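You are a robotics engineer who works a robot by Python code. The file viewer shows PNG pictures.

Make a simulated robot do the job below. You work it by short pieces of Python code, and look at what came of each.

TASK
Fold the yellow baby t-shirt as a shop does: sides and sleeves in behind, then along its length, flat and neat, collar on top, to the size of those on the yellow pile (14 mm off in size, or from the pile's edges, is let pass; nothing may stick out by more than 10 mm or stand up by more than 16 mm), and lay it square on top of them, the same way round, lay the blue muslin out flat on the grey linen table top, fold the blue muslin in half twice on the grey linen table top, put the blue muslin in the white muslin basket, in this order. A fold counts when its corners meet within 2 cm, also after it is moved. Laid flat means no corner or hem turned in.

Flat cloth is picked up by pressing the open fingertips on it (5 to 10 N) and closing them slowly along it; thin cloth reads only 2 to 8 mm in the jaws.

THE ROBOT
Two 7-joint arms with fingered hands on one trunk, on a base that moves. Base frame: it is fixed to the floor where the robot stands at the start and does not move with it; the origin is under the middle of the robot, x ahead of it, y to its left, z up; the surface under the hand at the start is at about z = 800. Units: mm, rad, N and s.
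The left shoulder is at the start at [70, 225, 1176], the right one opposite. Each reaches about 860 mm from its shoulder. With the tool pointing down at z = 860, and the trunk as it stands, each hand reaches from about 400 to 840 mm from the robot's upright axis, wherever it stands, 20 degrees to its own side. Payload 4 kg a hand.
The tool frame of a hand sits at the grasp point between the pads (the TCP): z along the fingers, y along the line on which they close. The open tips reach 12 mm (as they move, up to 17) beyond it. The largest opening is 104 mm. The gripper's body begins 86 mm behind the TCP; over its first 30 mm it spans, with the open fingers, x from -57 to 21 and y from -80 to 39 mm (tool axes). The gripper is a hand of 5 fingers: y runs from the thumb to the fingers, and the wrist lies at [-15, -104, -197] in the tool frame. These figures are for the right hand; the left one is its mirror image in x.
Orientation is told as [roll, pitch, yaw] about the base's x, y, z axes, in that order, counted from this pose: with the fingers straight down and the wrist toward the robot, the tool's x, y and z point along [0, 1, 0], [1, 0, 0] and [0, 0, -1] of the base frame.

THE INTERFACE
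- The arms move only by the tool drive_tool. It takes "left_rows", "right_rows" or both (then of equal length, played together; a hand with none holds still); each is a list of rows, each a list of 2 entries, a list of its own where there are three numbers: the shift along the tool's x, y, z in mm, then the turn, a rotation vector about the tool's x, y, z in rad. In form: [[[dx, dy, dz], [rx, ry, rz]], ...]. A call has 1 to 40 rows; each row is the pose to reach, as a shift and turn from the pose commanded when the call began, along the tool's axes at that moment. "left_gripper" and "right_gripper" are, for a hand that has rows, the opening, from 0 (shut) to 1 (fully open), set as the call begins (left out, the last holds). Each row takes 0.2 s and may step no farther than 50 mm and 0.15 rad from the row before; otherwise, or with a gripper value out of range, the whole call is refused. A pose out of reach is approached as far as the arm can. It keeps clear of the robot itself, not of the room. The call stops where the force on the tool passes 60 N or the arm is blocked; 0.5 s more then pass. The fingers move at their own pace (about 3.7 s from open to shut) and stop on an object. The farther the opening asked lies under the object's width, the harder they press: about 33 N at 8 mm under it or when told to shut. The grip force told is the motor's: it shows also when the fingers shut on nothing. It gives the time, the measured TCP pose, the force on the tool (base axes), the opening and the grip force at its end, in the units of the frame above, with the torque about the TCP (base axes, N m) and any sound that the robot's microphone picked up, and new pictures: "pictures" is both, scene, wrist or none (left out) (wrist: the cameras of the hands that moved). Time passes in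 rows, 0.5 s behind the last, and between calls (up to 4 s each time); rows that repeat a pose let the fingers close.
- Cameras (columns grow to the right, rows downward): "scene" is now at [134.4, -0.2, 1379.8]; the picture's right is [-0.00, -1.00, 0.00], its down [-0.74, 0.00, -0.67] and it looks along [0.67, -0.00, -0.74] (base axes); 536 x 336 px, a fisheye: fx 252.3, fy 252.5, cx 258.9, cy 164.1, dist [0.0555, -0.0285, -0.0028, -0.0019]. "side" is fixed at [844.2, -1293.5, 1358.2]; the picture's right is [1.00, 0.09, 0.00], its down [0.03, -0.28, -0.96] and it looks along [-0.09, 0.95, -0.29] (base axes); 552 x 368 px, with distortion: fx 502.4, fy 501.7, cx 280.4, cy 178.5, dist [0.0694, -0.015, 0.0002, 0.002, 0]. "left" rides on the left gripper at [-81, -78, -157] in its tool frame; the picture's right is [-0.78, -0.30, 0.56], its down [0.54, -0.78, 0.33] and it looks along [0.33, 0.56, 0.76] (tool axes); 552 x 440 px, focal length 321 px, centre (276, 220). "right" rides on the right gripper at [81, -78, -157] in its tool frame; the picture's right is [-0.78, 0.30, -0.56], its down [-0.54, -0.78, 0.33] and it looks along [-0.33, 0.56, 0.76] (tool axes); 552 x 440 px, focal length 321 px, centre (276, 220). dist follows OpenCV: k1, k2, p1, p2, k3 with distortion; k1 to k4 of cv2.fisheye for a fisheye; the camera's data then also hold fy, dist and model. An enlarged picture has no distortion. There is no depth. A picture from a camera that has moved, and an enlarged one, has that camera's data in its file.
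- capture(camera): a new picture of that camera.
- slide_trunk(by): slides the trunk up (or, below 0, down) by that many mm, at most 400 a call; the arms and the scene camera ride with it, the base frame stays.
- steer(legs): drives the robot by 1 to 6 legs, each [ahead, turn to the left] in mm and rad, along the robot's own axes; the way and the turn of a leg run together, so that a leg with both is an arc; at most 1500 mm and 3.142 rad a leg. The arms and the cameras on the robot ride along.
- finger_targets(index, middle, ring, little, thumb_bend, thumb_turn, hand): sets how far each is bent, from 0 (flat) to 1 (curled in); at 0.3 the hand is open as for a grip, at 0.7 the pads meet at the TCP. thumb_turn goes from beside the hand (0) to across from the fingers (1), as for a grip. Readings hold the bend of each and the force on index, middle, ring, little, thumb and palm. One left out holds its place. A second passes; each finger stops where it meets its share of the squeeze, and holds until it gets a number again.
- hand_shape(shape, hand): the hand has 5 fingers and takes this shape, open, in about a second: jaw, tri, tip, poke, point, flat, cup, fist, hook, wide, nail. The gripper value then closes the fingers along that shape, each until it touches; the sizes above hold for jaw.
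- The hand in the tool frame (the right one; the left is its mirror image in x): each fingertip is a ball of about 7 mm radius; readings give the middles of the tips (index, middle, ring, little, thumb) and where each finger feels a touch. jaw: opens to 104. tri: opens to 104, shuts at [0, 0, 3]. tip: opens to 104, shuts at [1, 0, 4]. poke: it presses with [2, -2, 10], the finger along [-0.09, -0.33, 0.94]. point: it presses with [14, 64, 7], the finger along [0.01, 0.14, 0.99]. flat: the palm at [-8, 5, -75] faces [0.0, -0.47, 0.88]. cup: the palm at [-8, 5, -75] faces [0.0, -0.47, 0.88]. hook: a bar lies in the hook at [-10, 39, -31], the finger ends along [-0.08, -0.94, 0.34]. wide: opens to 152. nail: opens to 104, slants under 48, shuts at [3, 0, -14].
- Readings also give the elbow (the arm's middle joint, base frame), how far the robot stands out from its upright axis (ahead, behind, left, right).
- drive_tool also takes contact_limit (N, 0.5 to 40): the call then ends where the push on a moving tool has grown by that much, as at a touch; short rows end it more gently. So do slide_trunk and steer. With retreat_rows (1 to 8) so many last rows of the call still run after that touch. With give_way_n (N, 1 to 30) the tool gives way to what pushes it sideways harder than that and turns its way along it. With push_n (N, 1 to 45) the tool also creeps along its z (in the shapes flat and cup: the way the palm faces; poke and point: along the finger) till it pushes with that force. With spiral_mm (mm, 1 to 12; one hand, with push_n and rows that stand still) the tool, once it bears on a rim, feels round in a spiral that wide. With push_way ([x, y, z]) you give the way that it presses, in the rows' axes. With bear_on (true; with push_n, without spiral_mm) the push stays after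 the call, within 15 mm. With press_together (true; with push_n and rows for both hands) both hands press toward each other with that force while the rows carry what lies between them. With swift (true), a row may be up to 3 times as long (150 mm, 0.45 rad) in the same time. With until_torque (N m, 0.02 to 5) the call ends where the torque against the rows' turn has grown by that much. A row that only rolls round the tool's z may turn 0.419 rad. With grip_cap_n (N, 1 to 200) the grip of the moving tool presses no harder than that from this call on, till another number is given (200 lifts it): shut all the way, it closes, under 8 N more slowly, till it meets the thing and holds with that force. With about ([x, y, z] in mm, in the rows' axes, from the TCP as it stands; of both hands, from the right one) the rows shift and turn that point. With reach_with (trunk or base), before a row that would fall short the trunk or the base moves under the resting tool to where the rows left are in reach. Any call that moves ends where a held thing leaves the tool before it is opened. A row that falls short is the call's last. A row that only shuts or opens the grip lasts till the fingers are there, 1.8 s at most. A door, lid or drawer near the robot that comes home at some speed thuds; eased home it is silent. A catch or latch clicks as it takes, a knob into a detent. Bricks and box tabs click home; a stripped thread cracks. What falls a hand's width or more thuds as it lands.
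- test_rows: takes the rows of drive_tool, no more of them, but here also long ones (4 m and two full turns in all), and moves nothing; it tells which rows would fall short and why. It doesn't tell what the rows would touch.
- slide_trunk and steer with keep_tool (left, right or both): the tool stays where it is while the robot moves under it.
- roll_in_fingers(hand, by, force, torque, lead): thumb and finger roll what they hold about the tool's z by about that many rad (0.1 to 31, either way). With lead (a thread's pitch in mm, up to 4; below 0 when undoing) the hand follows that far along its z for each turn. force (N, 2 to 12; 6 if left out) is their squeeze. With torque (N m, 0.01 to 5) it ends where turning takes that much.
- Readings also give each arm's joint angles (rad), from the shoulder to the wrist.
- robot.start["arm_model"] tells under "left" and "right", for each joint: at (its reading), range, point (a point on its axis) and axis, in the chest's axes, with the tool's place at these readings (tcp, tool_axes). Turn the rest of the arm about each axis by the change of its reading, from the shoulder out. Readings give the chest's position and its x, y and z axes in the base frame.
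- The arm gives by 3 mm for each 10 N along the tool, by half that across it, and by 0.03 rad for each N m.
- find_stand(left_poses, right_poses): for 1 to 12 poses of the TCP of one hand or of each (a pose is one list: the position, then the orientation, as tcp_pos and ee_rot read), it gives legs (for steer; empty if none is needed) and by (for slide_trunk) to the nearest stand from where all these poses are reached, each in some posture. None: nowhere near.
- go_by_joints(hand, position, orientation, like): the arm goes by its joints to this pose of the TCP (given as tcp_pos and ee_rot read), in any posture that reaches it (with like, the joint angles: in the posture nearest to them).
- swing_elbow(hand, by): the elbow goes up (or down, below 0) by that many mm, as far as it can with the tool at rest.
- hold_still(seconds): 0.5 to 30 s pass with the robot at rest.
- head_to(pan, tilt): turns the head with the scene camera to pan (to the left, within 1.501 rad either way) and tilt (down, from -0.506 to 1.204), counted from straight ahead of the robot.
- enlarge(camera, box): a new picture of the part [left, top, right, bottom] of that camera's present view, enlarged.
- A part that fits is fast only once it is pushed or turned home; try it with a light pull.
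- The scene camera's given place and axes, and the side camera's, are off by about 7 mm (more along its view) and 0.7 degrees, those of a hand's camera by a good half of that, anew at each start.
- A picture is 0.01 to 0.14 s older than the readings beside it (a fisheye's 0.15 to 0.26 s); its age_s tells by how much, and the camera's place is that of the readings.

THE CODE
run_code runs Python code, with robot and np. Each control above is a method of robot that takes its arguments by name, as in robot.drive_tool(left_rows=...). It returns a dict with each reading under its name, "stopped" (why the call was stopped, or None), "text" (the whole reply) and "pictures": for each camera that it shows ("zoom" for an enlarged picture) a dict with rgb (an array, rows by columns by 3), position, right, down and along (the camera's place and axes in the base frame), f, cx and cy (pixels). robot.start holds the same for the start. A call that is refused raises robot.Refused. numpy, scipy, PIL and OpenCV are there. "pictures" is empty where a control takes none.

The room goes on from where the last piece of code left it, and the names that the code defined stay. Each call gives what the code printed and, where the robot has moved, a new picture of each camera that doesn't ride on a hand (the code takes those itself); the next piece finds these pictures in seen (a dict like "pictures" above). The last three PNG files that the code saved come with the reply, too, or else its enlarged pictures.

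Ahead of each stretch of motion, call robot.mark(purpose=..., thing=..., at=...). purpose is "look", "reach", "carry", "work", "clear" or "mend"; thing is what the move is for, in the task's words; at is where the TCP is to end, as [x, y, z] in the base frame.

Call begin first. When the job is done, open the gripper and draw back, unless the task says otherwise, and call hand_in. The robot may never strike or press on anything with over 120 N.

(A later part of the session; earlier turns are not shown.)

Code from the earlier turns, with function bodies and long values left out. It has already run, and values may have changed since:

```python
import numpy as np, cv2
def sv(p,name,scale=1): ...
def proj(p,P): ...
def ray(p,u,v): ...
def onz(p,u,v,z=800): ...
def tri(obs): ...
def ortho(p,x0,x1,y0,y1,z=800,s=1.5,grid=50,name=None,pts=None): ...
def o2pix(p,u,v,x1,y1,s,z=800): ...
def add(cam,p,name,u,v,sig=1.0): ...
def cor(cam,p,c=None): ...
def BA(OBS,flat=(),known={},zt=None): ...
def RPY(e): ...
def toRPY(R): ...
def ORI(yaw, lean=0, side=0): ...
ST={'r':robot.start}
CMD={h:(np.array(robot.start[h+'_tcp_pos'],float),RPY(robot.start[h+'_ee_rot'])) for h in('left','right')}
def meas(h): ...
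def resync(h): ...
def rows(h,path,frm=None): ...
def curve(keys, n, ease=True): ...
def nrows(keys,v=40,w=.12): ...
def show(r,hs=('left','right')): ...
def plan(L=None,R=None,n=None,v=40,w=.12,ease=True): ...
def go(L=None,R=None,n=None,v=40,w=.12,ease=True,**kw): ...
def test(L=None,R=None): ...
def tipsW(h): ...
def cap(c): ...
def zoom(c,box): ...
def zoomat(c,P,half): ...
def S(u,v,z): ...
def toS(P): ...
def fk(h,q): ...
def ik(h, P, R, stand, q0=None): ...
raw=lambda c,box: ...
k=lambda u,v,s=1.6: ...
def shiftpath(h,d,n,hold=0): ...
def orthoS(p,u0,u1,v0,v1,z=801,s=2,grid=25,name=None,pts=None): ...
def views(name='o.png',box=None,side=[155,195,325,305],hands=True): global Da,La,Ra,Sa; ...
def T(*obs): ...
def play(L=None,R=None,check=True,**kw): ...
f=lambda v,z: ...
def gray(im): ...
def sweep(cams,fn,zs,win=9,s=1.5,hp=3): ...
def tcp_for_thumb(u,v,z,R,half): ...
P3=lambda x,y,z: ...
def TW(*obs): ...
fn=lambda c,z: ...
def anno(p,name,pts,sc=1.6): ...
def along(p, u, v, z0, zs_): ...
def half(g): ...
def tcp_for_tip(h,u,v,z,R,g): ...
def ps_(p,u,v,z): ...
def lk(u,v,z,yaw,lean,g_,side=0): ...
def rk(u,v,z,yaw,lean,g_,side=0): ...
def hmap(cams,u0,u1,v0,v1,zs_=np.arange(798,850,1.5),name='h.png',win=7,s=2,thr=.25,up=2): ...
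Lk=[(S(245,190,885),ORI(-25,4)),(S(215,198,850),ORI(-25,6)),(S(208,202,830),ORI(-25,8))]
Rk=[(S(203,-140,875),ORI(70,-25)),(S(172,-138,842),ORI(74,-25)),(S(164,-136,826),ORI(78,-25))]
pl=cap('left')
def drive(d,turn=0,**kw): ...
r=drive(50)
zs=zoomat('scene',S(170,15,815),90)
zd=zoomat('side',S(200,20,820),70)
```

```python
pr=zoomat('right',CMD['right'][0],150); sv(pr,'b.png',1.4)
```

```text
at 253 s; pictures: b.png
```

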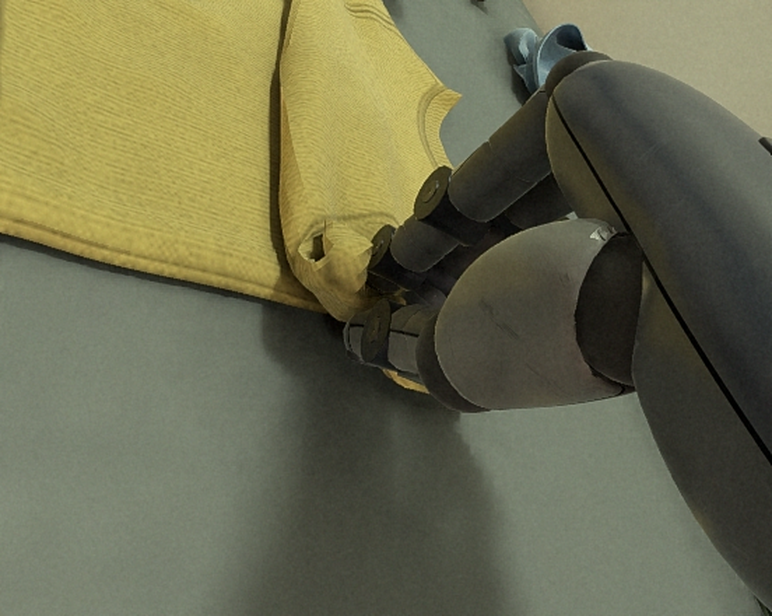

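```python
print(toS(CMD['right'][0]),CMD['right'][0][2],toS(CMD['left'][0]))
robot.mark(purpose='mend',thing='yellow baby t-shirt',at=list(map(float,S(215,-200,850))))
r=play(R=shiftpath('right',[0,-6,5],3,1),rg=.3)
r=go(R=[(S(220,-165,832),ORI(78,-15)),(S(212,-195,838),ORI(78,-8)),(S(200,-205,870),ORI(78,-5))],n=8)
zs=zoomat('scene',S(190,-15,815),90); orthoS(zs,-20,420,-220,230,z=803,s=2.1,name='a.png')
pr=cap('right'); sv(pr,'b.png',1.6)
```

```text
[ 222.58823445 -136.75513842] 821.2 [264.90127458 197.72585751]
t 253.9 stopped None
  right [682.3, -238.1, 826.6] [-0.   -0.44  1.37] F [0.5, -1.4, -1.6] w 32.5 g 0.0 ff [0.0, 0.1, 0.0, 0.0, 0.1, 0.1]
t 256.6 stopped None
  right [661.6, -301.2, 870.5] [-0.   -0.08  1.36] F [-1.0, -2.1, 0.4] w 32.5 g 0.0 ff [0.1, 0.0, 0.1, 0.0, 0.0, 0.0]
at 259 s; pictures: scene, side, a.png, b.png
```

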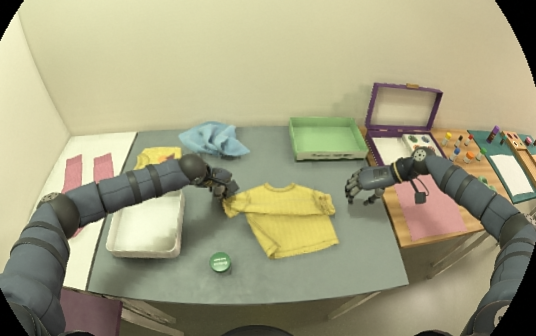

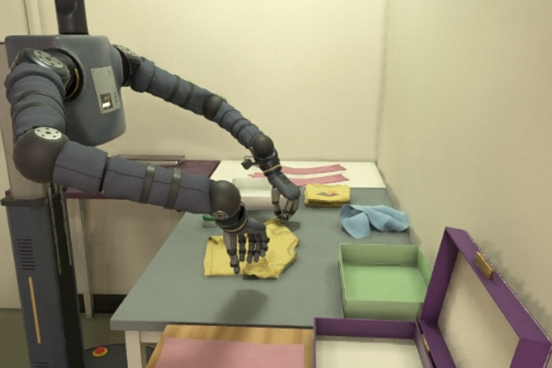

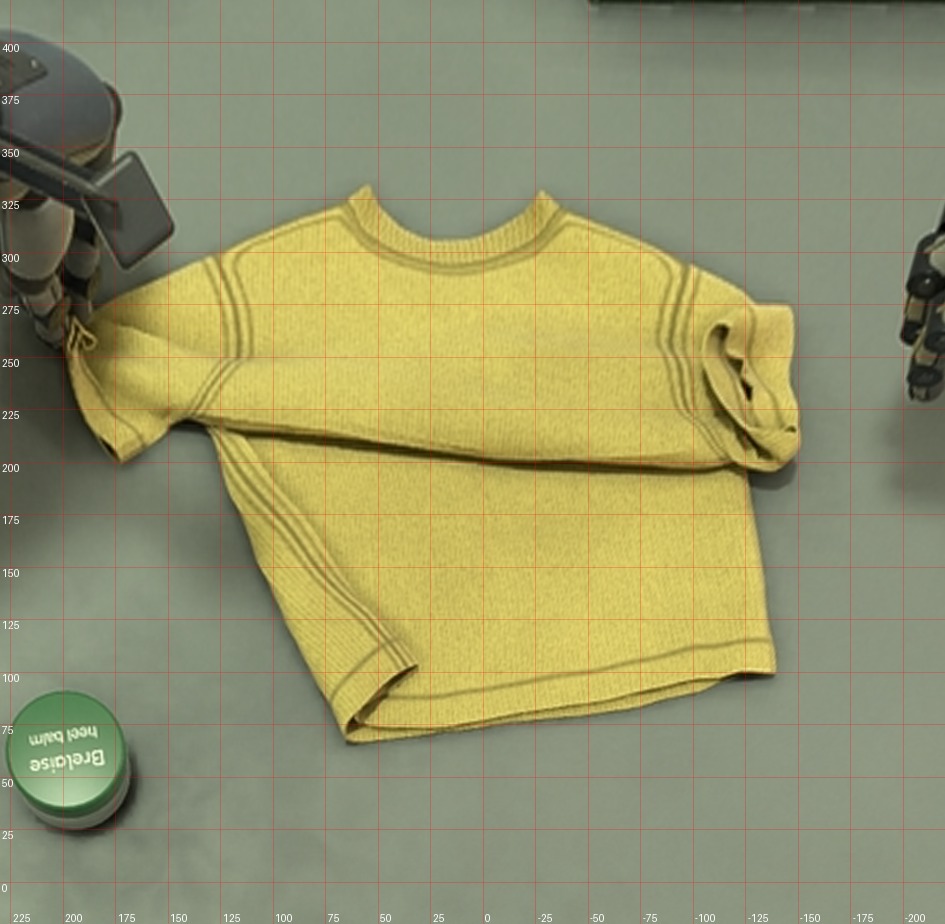

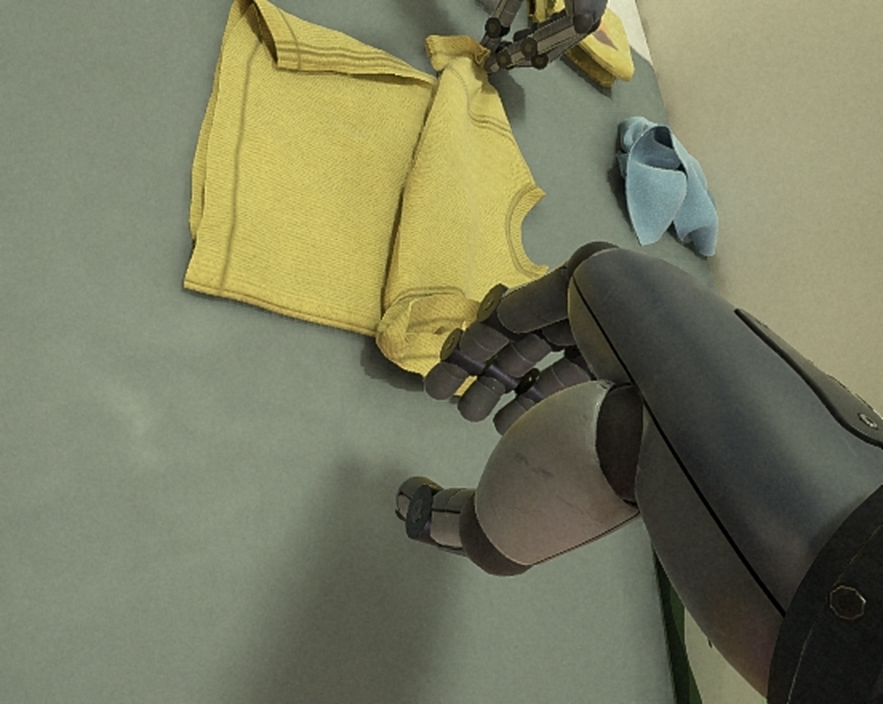

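```python
r=play(L=shiftpath('left',[0,0,6],3,1),lg=.3)
RLp=ORI(-84,0); RRp=ORI(82,0)
Lk=[(S(268,195,865),ORI(-35,6)),(S(282,60,865),ORI(-75,0)),(S(284,14,845),RLp),(S(284,14,822),RLp)]
Rk=[(S(150,-120,875),ORI(80,-3)),(S(120,-32,850),RRp),(S(118,-28,822),RRp)]
robot.mark(purpose='mend',thing='yellow baby t-shirt',at=list(map(float,Rk[-1][0])))
r=go(L=Lk,R=Rk,n=14,lg=1,rg=.7)
for h in('left','right'): print([ (np.round(toS(p),0),round(p[2])) for p in tipsW(h)])
r=play(L=shiftpath('left',[0,0,-5],2,2),R=shiftpath('right',[0,0,-5],2,2),push_n=6)
print(CMD['left'][0],CMD['right'][0])
pl=cap('left'); sv(pl,'a.png',1.6)
pr=cap('right'); sv(pr,'b.png',1.6)
```

```text
t 263.7 stopped None
  left [713.9, 103.0, 827.0] [-0.    0.14 -0.43] F [0.7, 0.3, 0.6] w 31.5 g 0.2 ff [0.0, 0.0, 0.1, 0.1, 0.1, 0.0]
t 267.1 stopped None
  left [738.3, -80.0, 822.4] [ 0.    0.   -1.47] F [0.0, -1.4, 2.3] w 97.3 g 0.1 ff [0.0, 0.0, 0.0, 0.0, 0.0, 0.1]
  right [574.2, -126.8, 821.8] [0.   0.   1.43] F [0.1, -0.7, 0.9] w 71.0 g 0.1 ff [0.1, 0.0, 0.1, 0.0, 0.0, 0.0]
[(array([281., -44.]), 819), (array([298., -44.]), 817), (array([314., -44.]), 823), (array([329., -39.]), 841), (array([278.,  74.]), 821)]
[(array([118.,  16.]), 818), (array([136.,  13.]), 818), (array([152.,  10.]), 822), (array([168.,   9.]), 835), (array([109., -72.]), 819)]
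t 268.6 stopped None
  left [738.6, -79.9, 815.3] [ 0.    0.   -1.47] F [0.2, -1.1, 2.4] w 97.3 g 0.1 ff [0.0, 0.0, 0.0, 0.0, 0.1, 0.0]
  right [574.4, -127.2, 814.2] [-0.    0.    1.43] F [-0.4, -0.5, 2.1] w 71.0 g 0.1 ff [0.0, 0.0, 0.0, 0.0, 0.0, 0.1]
[738.57128365 -79.73341459 814.57939291] [ 574.46044394 -127.12633582  813.57023997]
at 270 s; pictures: scene, side, a.png, b.png
```

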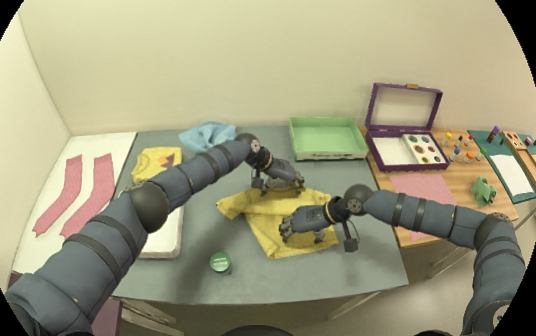

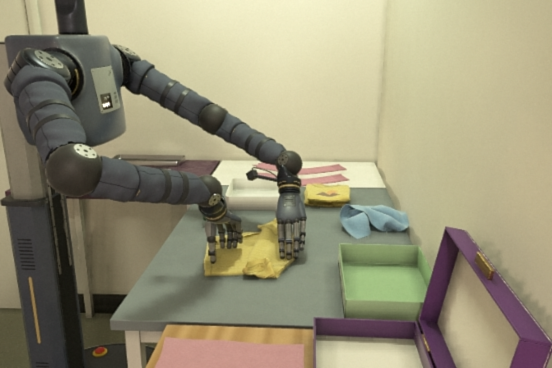

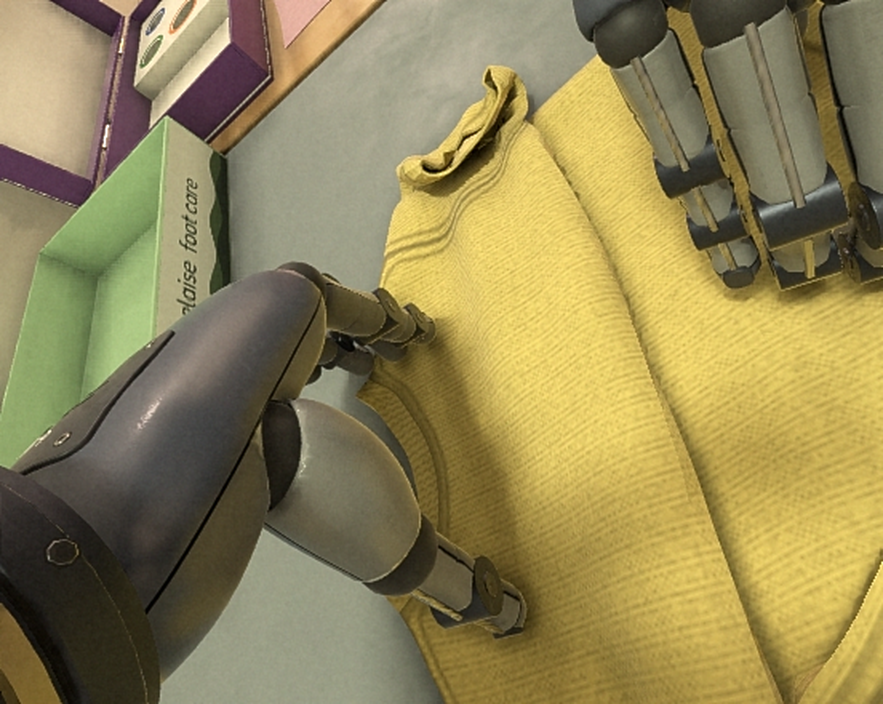

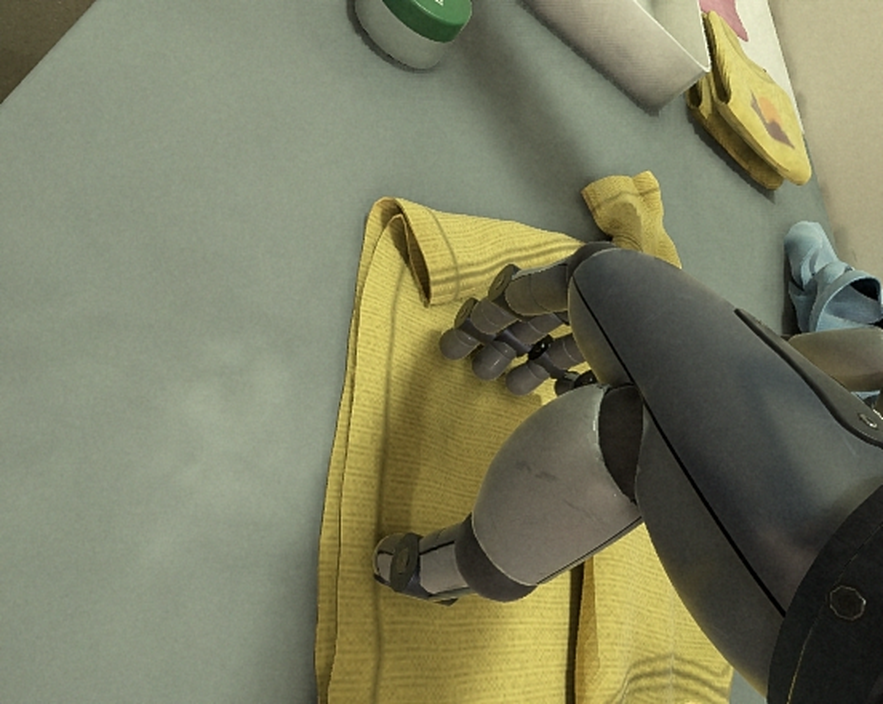

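```python
r=go(L=[(S(284,14,811.5),ORI(-84,-1.2))],R=[(S(118,-28,811.3),ORI(82,-.5))],n=2)
r=go(R=[(S(70,-14,811.3),ORI(77,-.5)),(S(35,-4,811.3),ORI(73.5,-.5))],n=10); show(r)
zs=zoomat('scene',S(150,15,815),95); orthoS(zs,-70,370,-220,230,z=803,s=2.1,name='a.png')
pr=cap('right'); sv(pr,'b.png',1.6)
pl=cap('left'); sv(pl,'c.png',1.6)
```

```text
t 273.5 stopped None
  left [739.6, -80.4, 813.2] [ 0.   -0.03 -1.46] F [0.2, -0.5, 1.8] w 97.3 g 0.1 ff [0.0, 0.0, 0.1, 0.0, 0.1, 0.0]
  right [574.6, -127.0, 813.2] [ 0.   -0.01  1.44] F [-0.2, -0.7, 3.4] w 71.0 g 0.1 ff [0.1, 0.0, 0.1, 0.1, 0.0, 0.1]
t 276.6 stopped None
  right [492.0, -106.0, 813.2] [-0.   -0.01  1.29] F [-0.1, -2.0, 3.2] w 43.4 g 0.5 ff [0.0, 0.0, 0.0, 0.1, 0.1, 0.0]
t 276.6 stopped None
  left [739.5, -80.2, 813.1] [ 0.   -0.03 -1.46] F [0.1, -0.6, 1.9] w 93.1 g 0.1 ff [0.0, 0.0, 0.1, 0.0, 0.0, 0.0]
  right [492.0, -106.0, 813.2] [-0.   -0.01  1.29] F [-0.1, -2.0, 3.2] w 43.4 g 0.5 ff [0.0, 0.0, 0.0, 0.1, 0.1, 0.0]
at 280 s; pictures: scene, side, a.png, b.png, c.png
```

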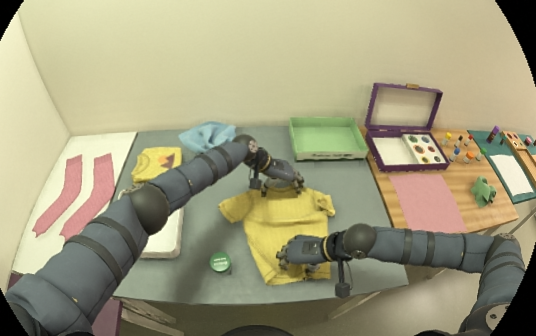

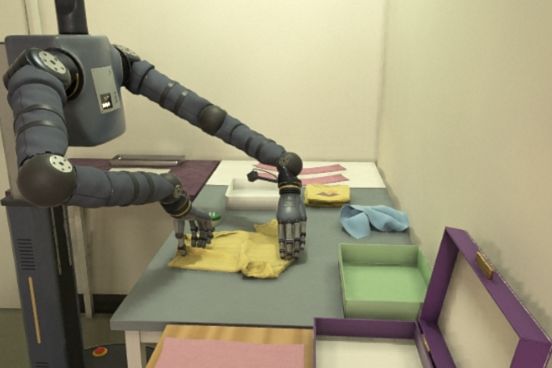

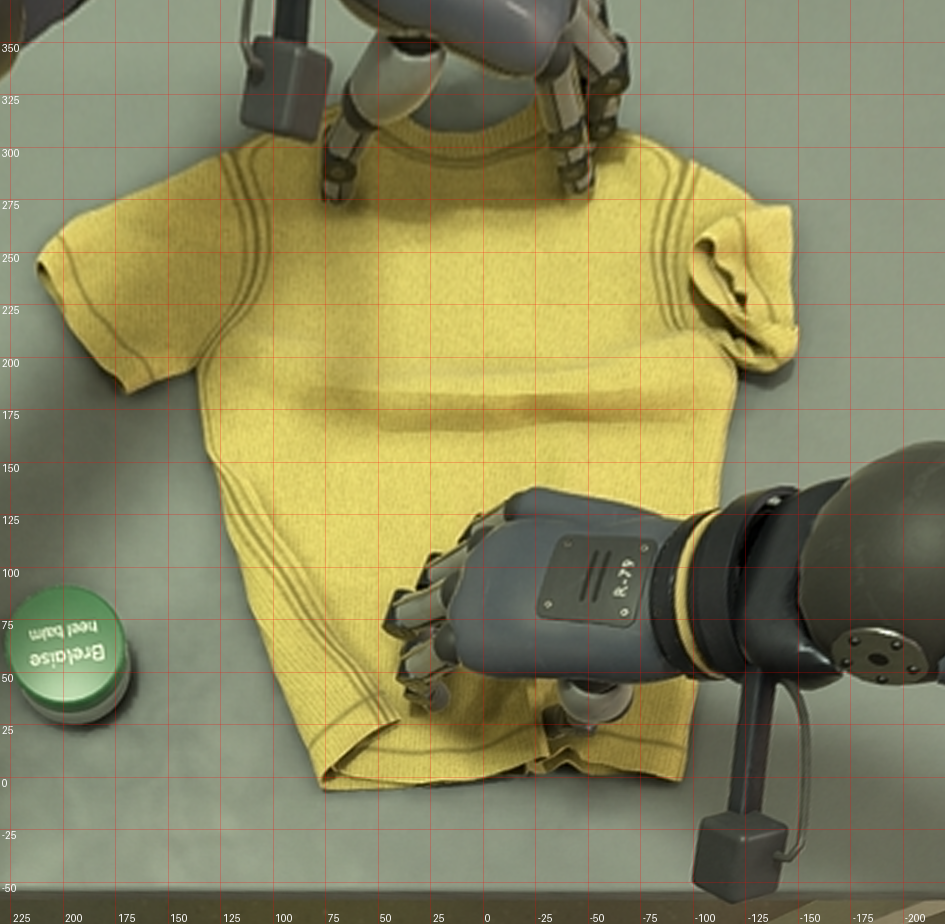

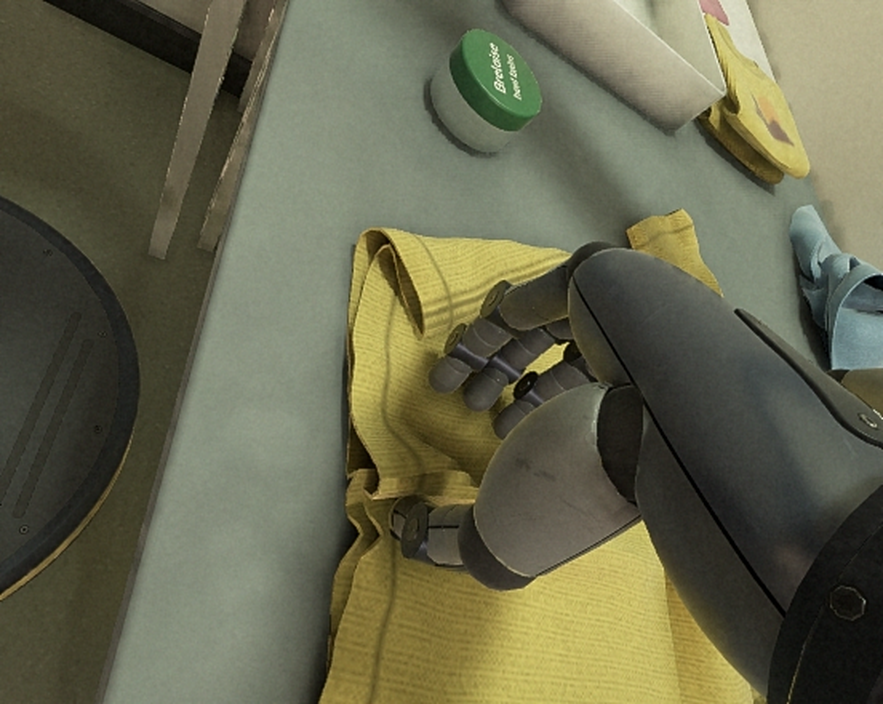

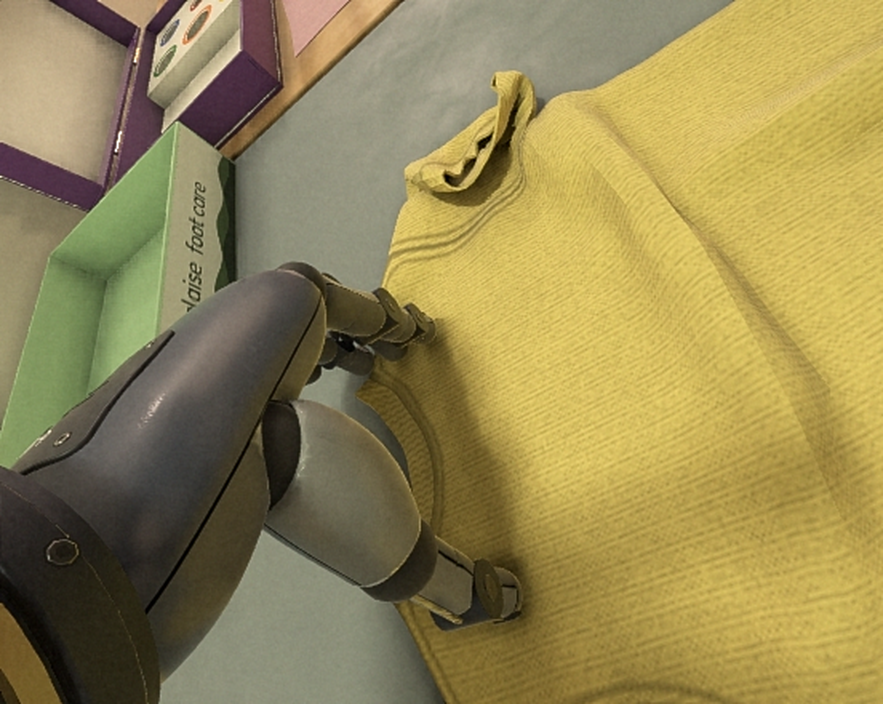

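```python
r=go(R=[(S(13,-4,811.8),ORI(72,-.5))],n=7,rg=.76); show(r)
zs=zoomat('scene',S(150,15,815),95); orthoS(zs,-70,370,-220,230,z=803,s=2.1,name='a.png')
pr=cap('right'); sv(pr,'b.png',1.6)
```

```text
t 284.2 stopped None
  right [469.0, -107.5, 813.6] [ 0.   -0.    1.26] F [1.9, -1.7, 3.4] w 62.6 g 2.2 ff [0.1, 0.1, 0.1, 0.1, 0.1, 0.0]
t 284.2 stopped None
  left [739.5, -80.2, 812.9] [ 0.   -0.03 -1.46] F [0.1, -0.8, 2.0] w 100.1 g 0.1 ff [0.1, 0.0, 0.0, 0.1, 0.1, 0.1]
  right [469.0, -107.5, 813.6] [ 0.   -0.    1.26] F [1.9, -1.7, 3.4] w 62.6 g 2.2 ff [0.1, 0.1, 0.1, 0.1, 0.1, 0.0]
at 284 s; pictures: scene, side, a.png, b.png
```

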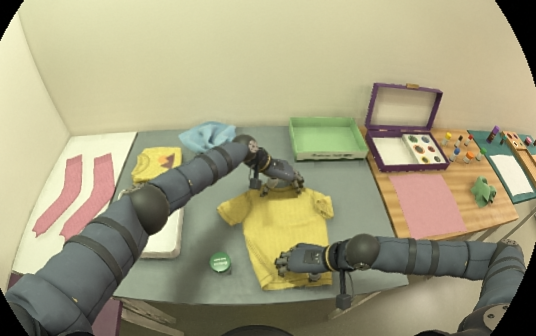

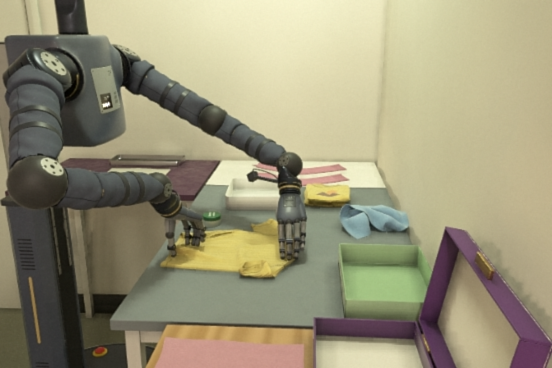

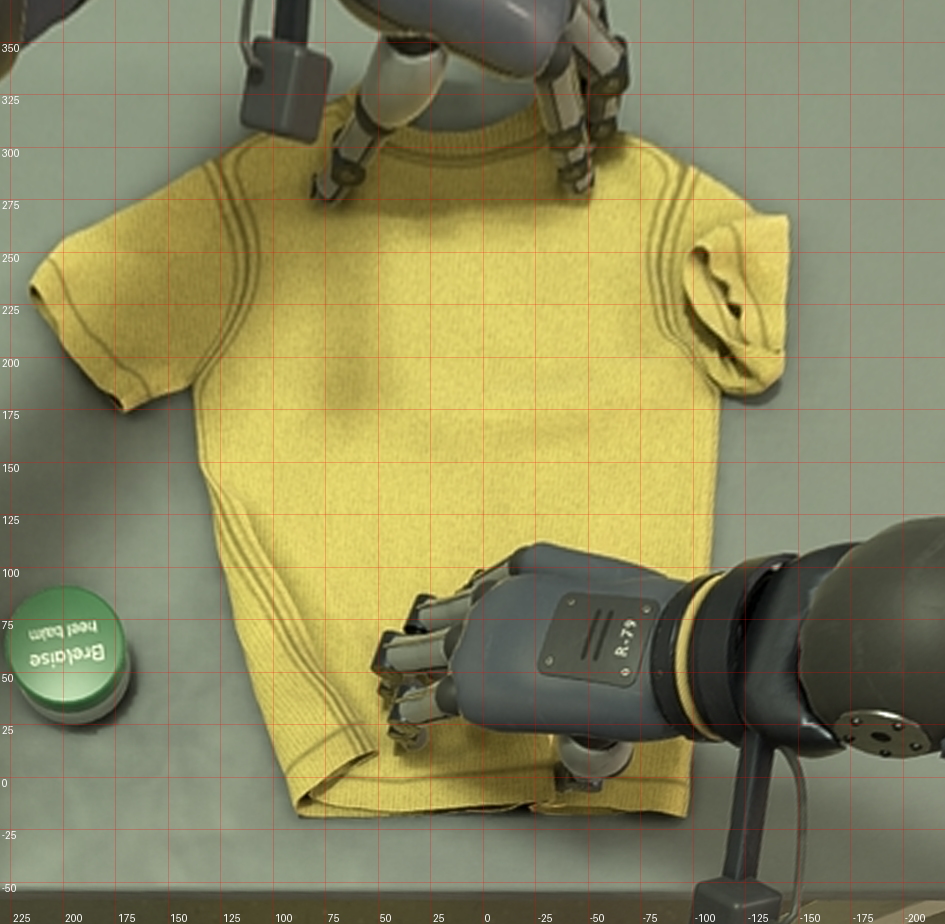

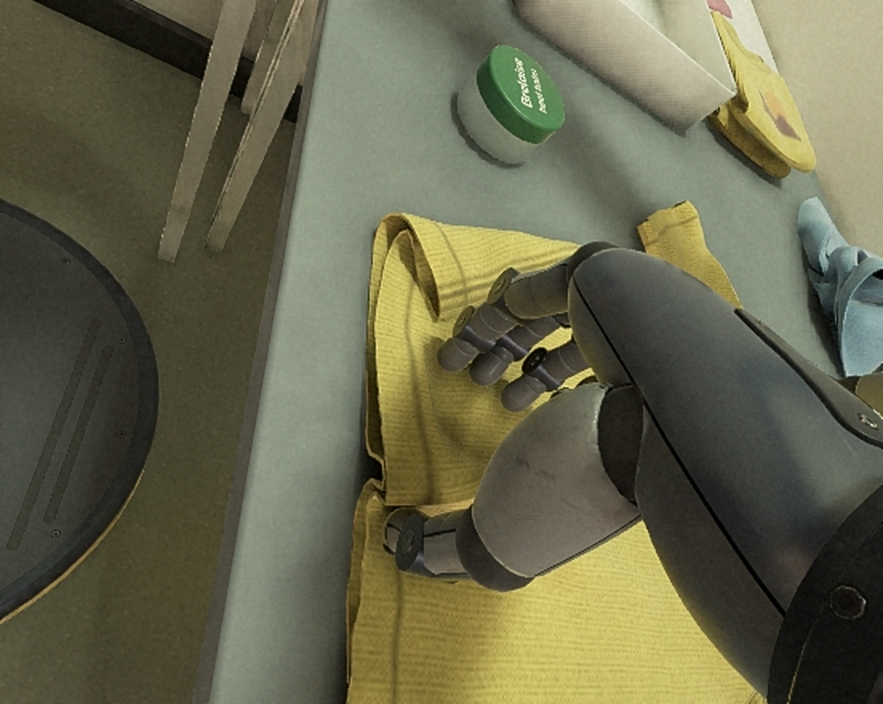

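```python
r=play(R=shiftpath('right',[0,0,1.5],1,2),rg=.9)
Rk=[(S(15,-6,835),ORI(72,0)),(S(120,-120,890),ORI(66,5)),(S(205,-150,890),ORI(62,8))]
Lk=[(S(284,16,840),ORI(-84,0)),(S(260,150,890),ORI(-60,0)),(S(240,215,895),ORI(-55,0))]
robot.mark(purpose='mend',thing='yellow baby t-shirt',at=list(map(float,Rk[-1][0])))
r=go(L=Lk,R=Rk,n=13,lg=.3,rg=.3)
zs=zoomat('scene',S(150,15,815),95); orthoS(zs,-70,370,-220,230,z=803,s=2.1,name='a.png')
pr=zoomat('right',S(225,-115,815),130); sv(pr,'b.png',1.6)
pl=cap('left'); sv(pl,'c.png',1.6)
```

```text
t 285.5 stopped None
  right [468.6, -107.5, 813.9] [ 0.   -0.01  1.26] F [1.4, -1.6, 0.8] w 94.5 g 0.0 ff [0.0, 0.0, 0.0, 0.0, 0.0, 0.0]
t 288.6 stopped None
  left [688.8, 120.2, 895.5] [-0.   -0.   -0.96] F [1.4, -1.4, 1.5] w 31.5 g 0.0 ff [0.0, 0.1, 0.0, 0.0, 0.1, 0.1]
  right [666.6, -245.8, 889.8] [0.   0.14 1.09] F [1.5, -1.2, 1.2] w 33.2 g 0.2 ff [0.0, 0.1, 0.1, 0.1, 0.0, 0.1]
at 289 s; pictures: scene, side, a.png, b.png, c.png
```

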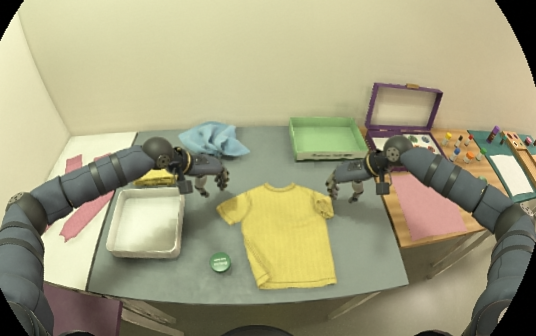

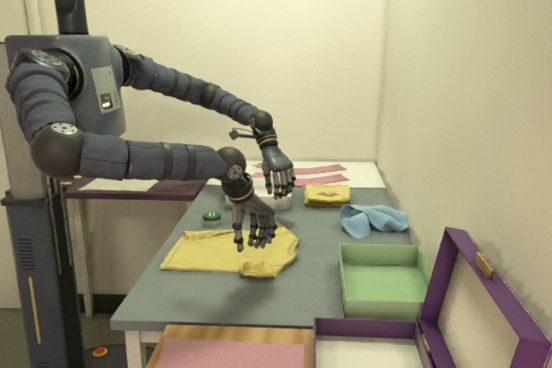

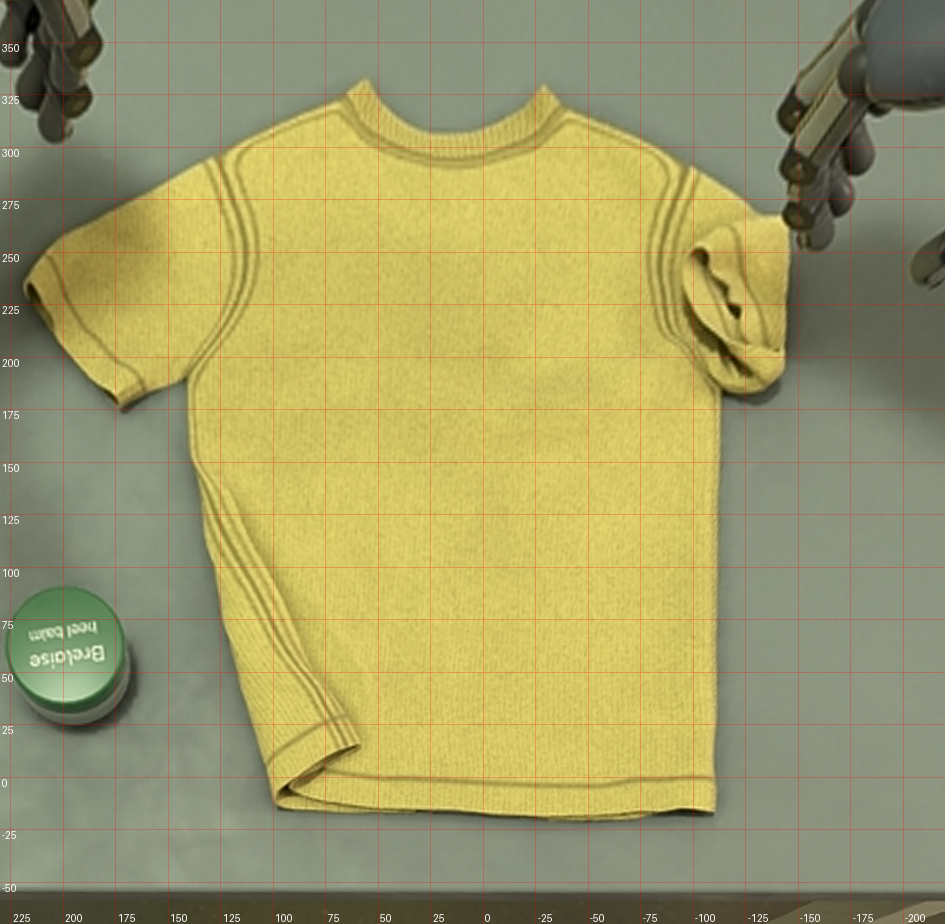

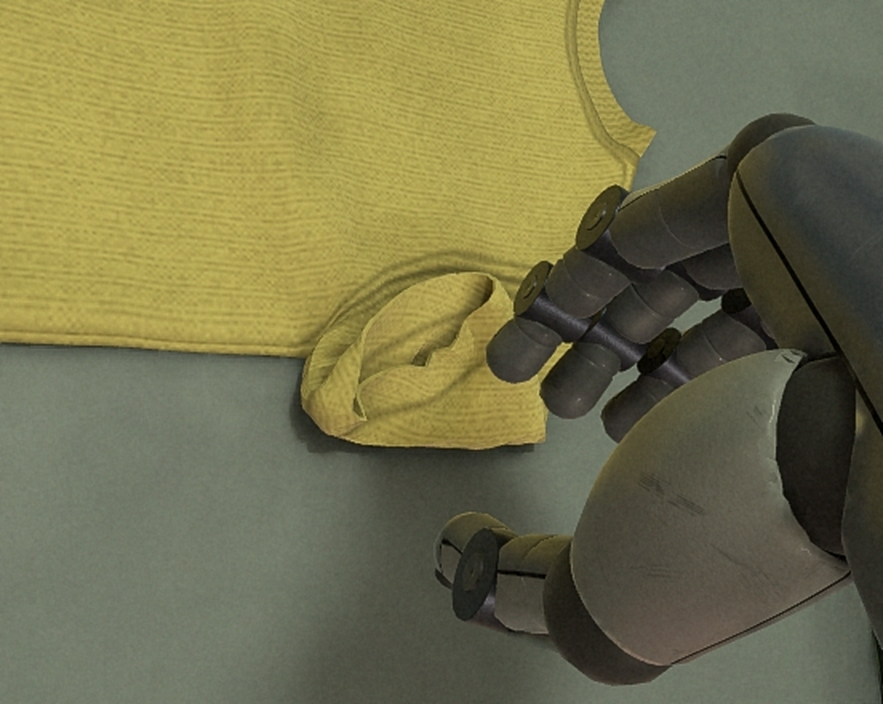

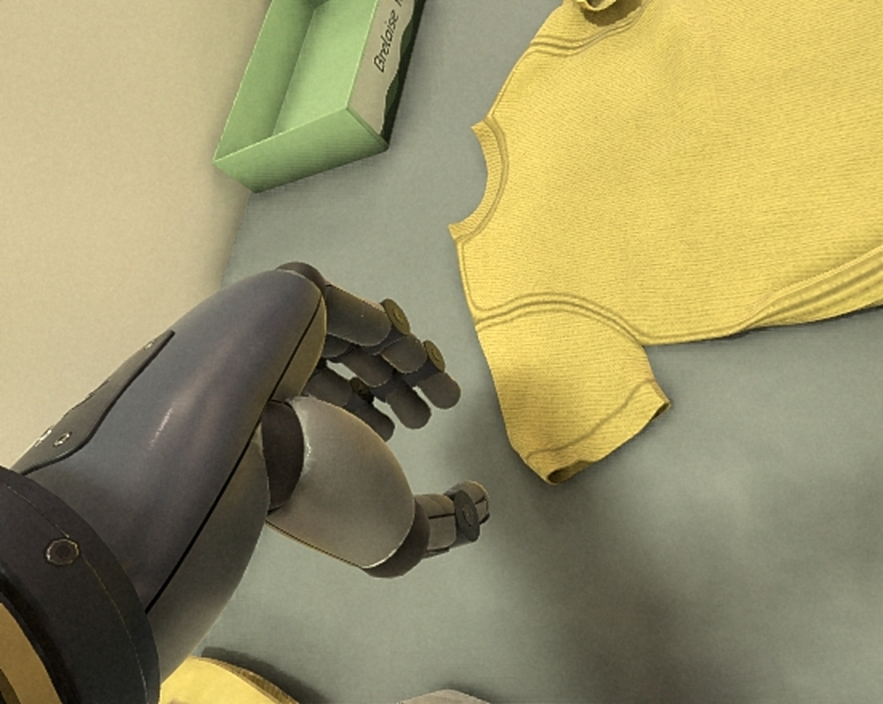

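```python
zs2=zoomat('scene',S(225,-115,815),28); orthoS(zs2,165,290,-170,-60,z=820,s=6.5,name='a.png')
pr=zoomat('right',S(222,-118,818),62); sv(pr,'b.png',1.4)
zl=zoomat('left',S(222,-118,818),50); sv(zl,'c.png',1.4)
```

```text
at 289 s; pictures: a.png, b.png, c.png
```

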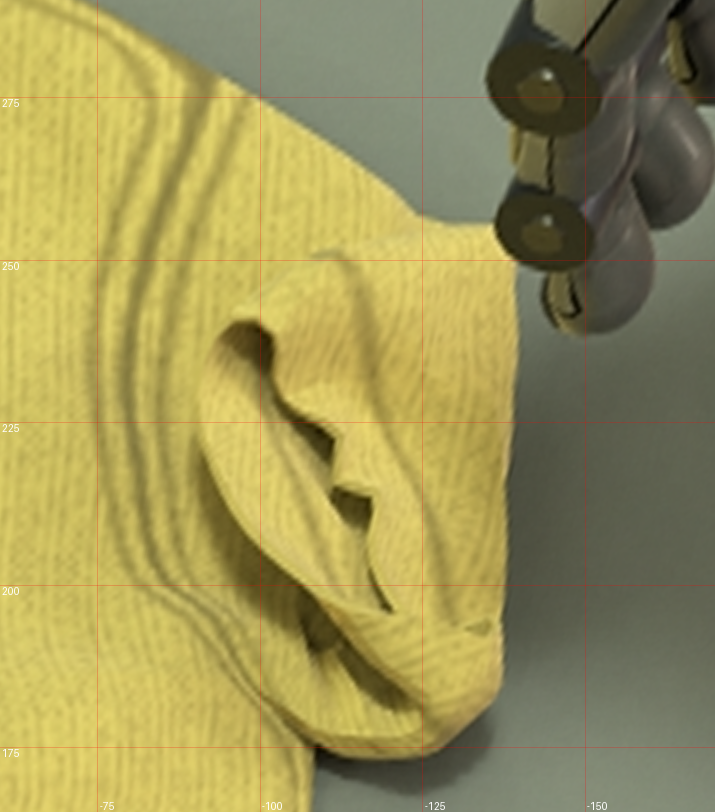

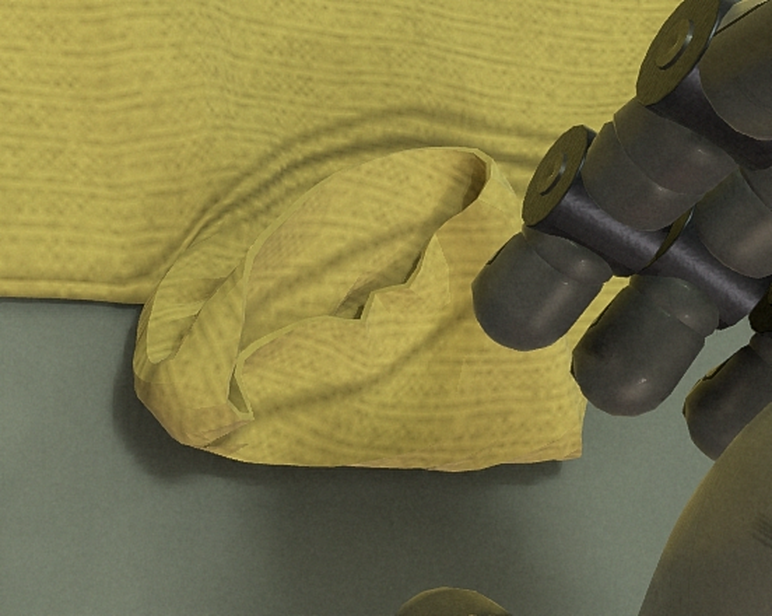

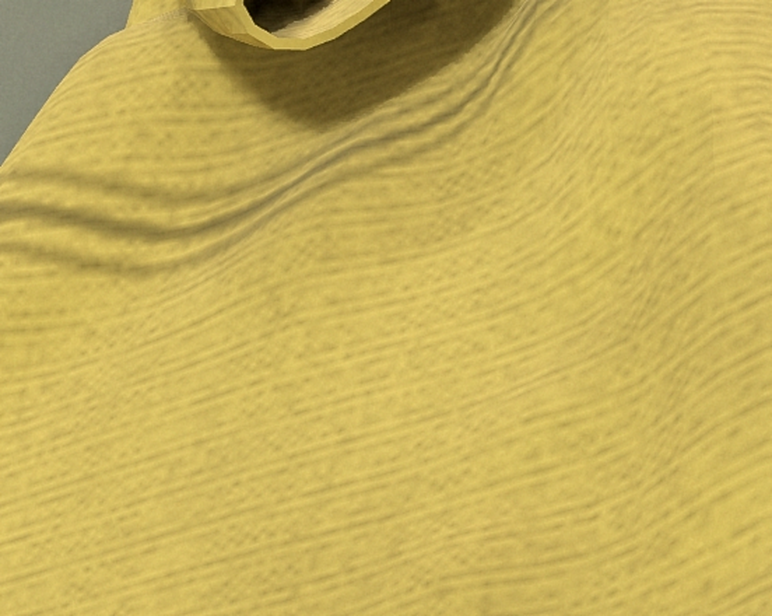

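```python
for n_,a,b in [('top',(241,-98),(484,152)),('notch',(213.5,-117),(362,318)),('notch2',(223,-112),(408,284)),('lowc',(193,-136),(250,415)),('cross',(196,-118),(237,356)),('foldtop',(255.5,-138),(581,457))]:
    print(n_,T(ps_(zs2,*a,820),(pr,*b,1.4)))
_=hmap([zs2,pr],170,280,-160,-60,s=3,win=5,up=2)
```

```text
top (array([233.9, -94.1, 832.2]), array([0.8, 0.8]))
notch (array([ 219.1, -119.4,  812.8]), array([1., 1.]))
notch2 (array([ 227.2, -113.7,  815. ]), array([0.9, 0.9]))
lowc (array([ 196.2, -136.5,  817.8]), array([1.8, 1.8]))
cross (array([ 202.7, -123.8,  804.9]), array([2., 2.]))
foldtop (array([ 264.9, -143. ,  807.1]), array([0.5, 0.5]))
at 289 s; pictures: h.png
```

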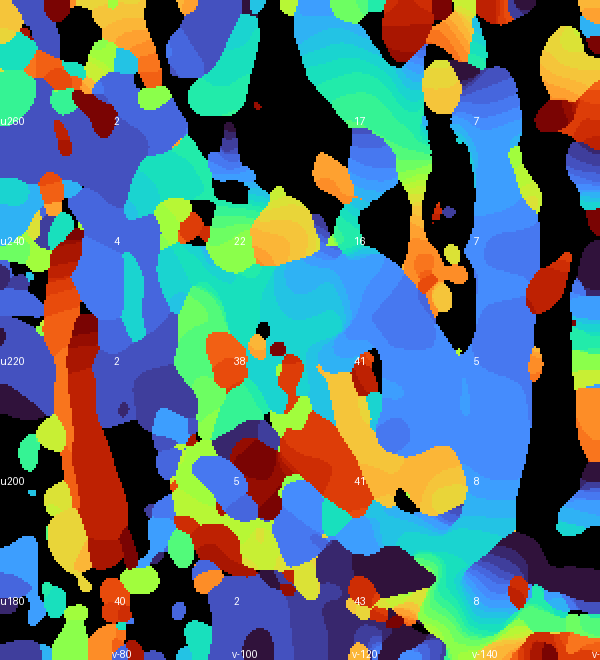

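```python
RR=ORI(86,14)
Rk=[(S(225,-112,870),ORI(80,12)),(S(232,-101,845),RR),(S(232,-101,824),RR)]
robot.mark(purpose='reach',thing='yellow baby t-shirt',at=list(map(float,Rk[-1][0])))
r=go(R=Rk,n=7)
r=play(R=shiftpath('right',[0,0,-2],5,2),rg=0,grip_cap_n=12)
pr=zoomat('right',CMD['right'][0],110); sv(pr,'b.png',1.4)
robot.mark(purpose='work',thing='yellow baby t-shirt',at=list(map(float,S(234,60,824))))
if r['right_grasp_force']>9:
    r=go(R=[(S(232,-98,880),ORI(86,10)),(S(232,-62,922),ORI(86,10))],n=8)
zs=zoomat('scene',S(150,15,815),95); sv(zs,'a.png',1.6)
zd=zoomat('side',S(150,-20,840),85); sv(zd,'c.png',1.6)
```

```text
t 290.5 stopped None
  right [691.4, -196.6, 823.8] [0.   0.24 1.51] F [0.4, -1.7, 1.5] w 33.2 g 0.1 ff [0.0, 0.0, 0.0, 0.1, 0.1, 0.0]
t 293.8 stopped None
  right [691.6, -196.4, 822.9] [0.   0.24 1.51] F [0.3, -2.0, 1.5] w 0.0 g 11.8 ff [0.0, 0.0, 0.0, 0.0, 0.0, 0.0]
t 295.8 stopped None
  right [690.5, -157.1, 922.3] [0.   0.17 1.5 ] F [-1.3, -0.3, 0.7] w 0.0 g 11.9 ff [0.1, 0.0, 0.0, 0.1, 0.0, 0.0]
at 296 s; pictures: scene, side, b.png, a.png, c.png
```

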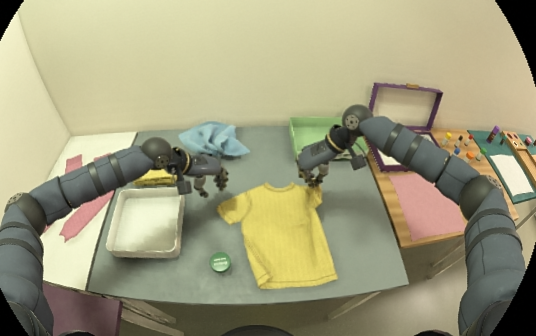

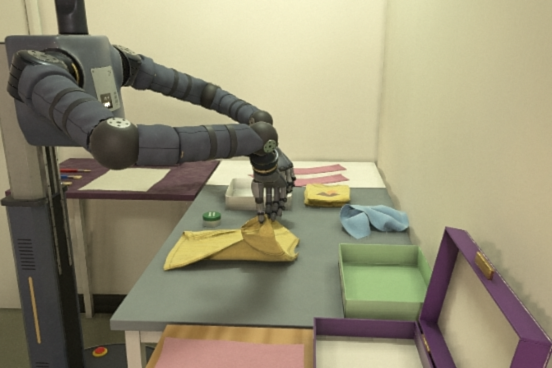

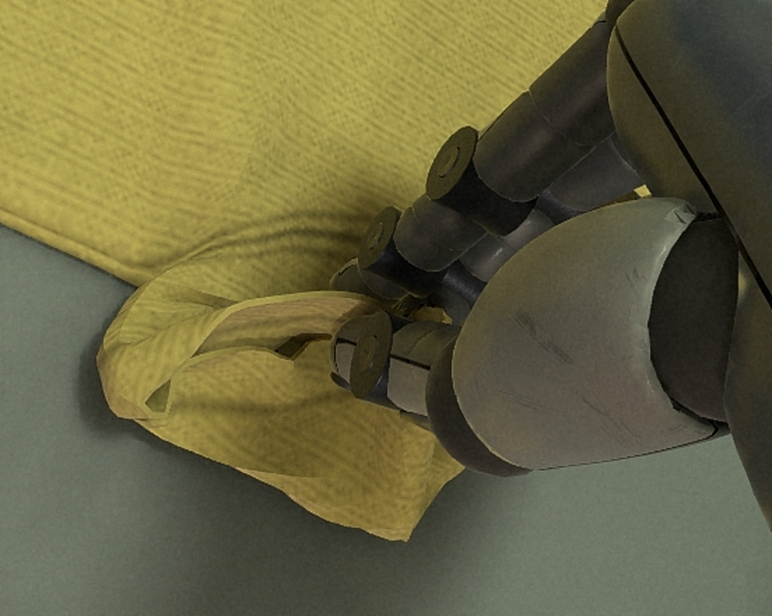

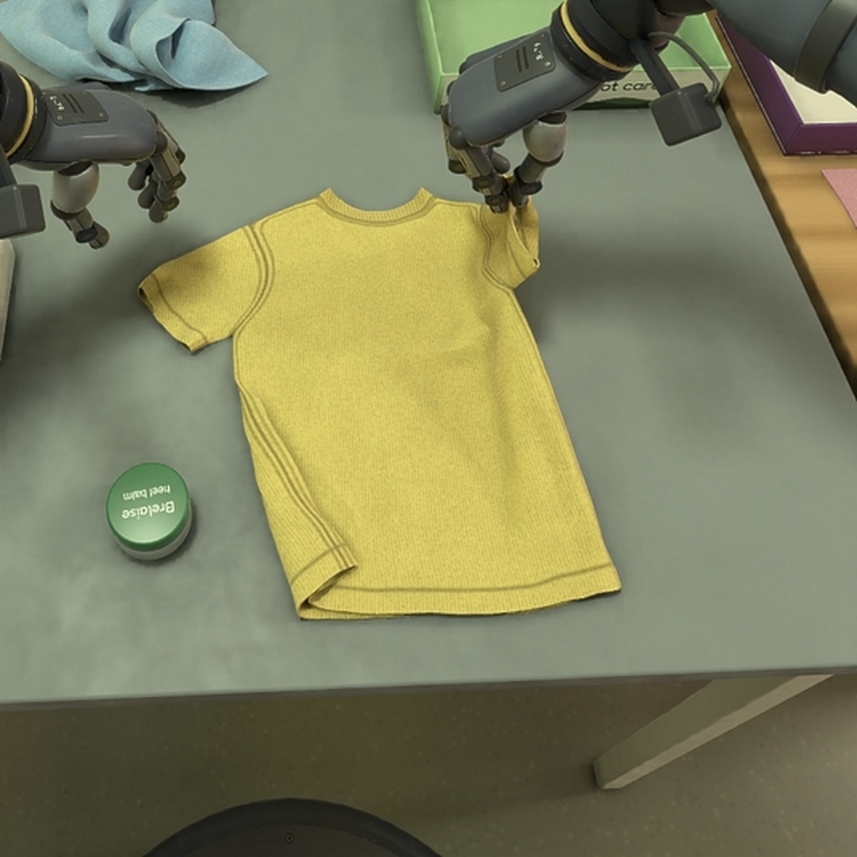

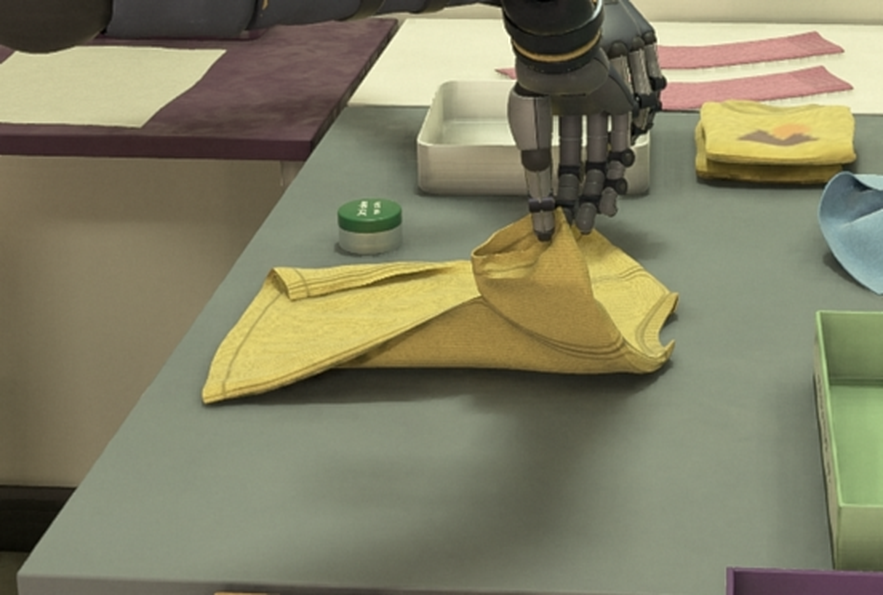

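```python
r=go(R=[(S(233,-10,915),ORI(86,14)),(S(234,35,880),ORI(86,18)),(S(234,56,840),ORI(86,22))],n=7)
zs=zoomat('scene',S(150,15,815),95); orthoS(zs,-70,370,-220,230,z=803,s=2.1,name='a.png')
pr=cap('right'); sv(pr,'b.png',1.6)
zd=zoomat('side',S(150,-20,830),85); sv(zd,'c.png',1.6)
```

```text
t 298.0 stopped None
  right [688.0, -38.8, 840.2] [0.   0.38 1.51] F [0.4, -1.1, 0.5] w 0.0 g 12.1 ff [0.1, 0.1, 0.0, 0.0, 0.0, 0.0]
at 298 s; pictures: scene, side, a.png, b.png, c.png
```

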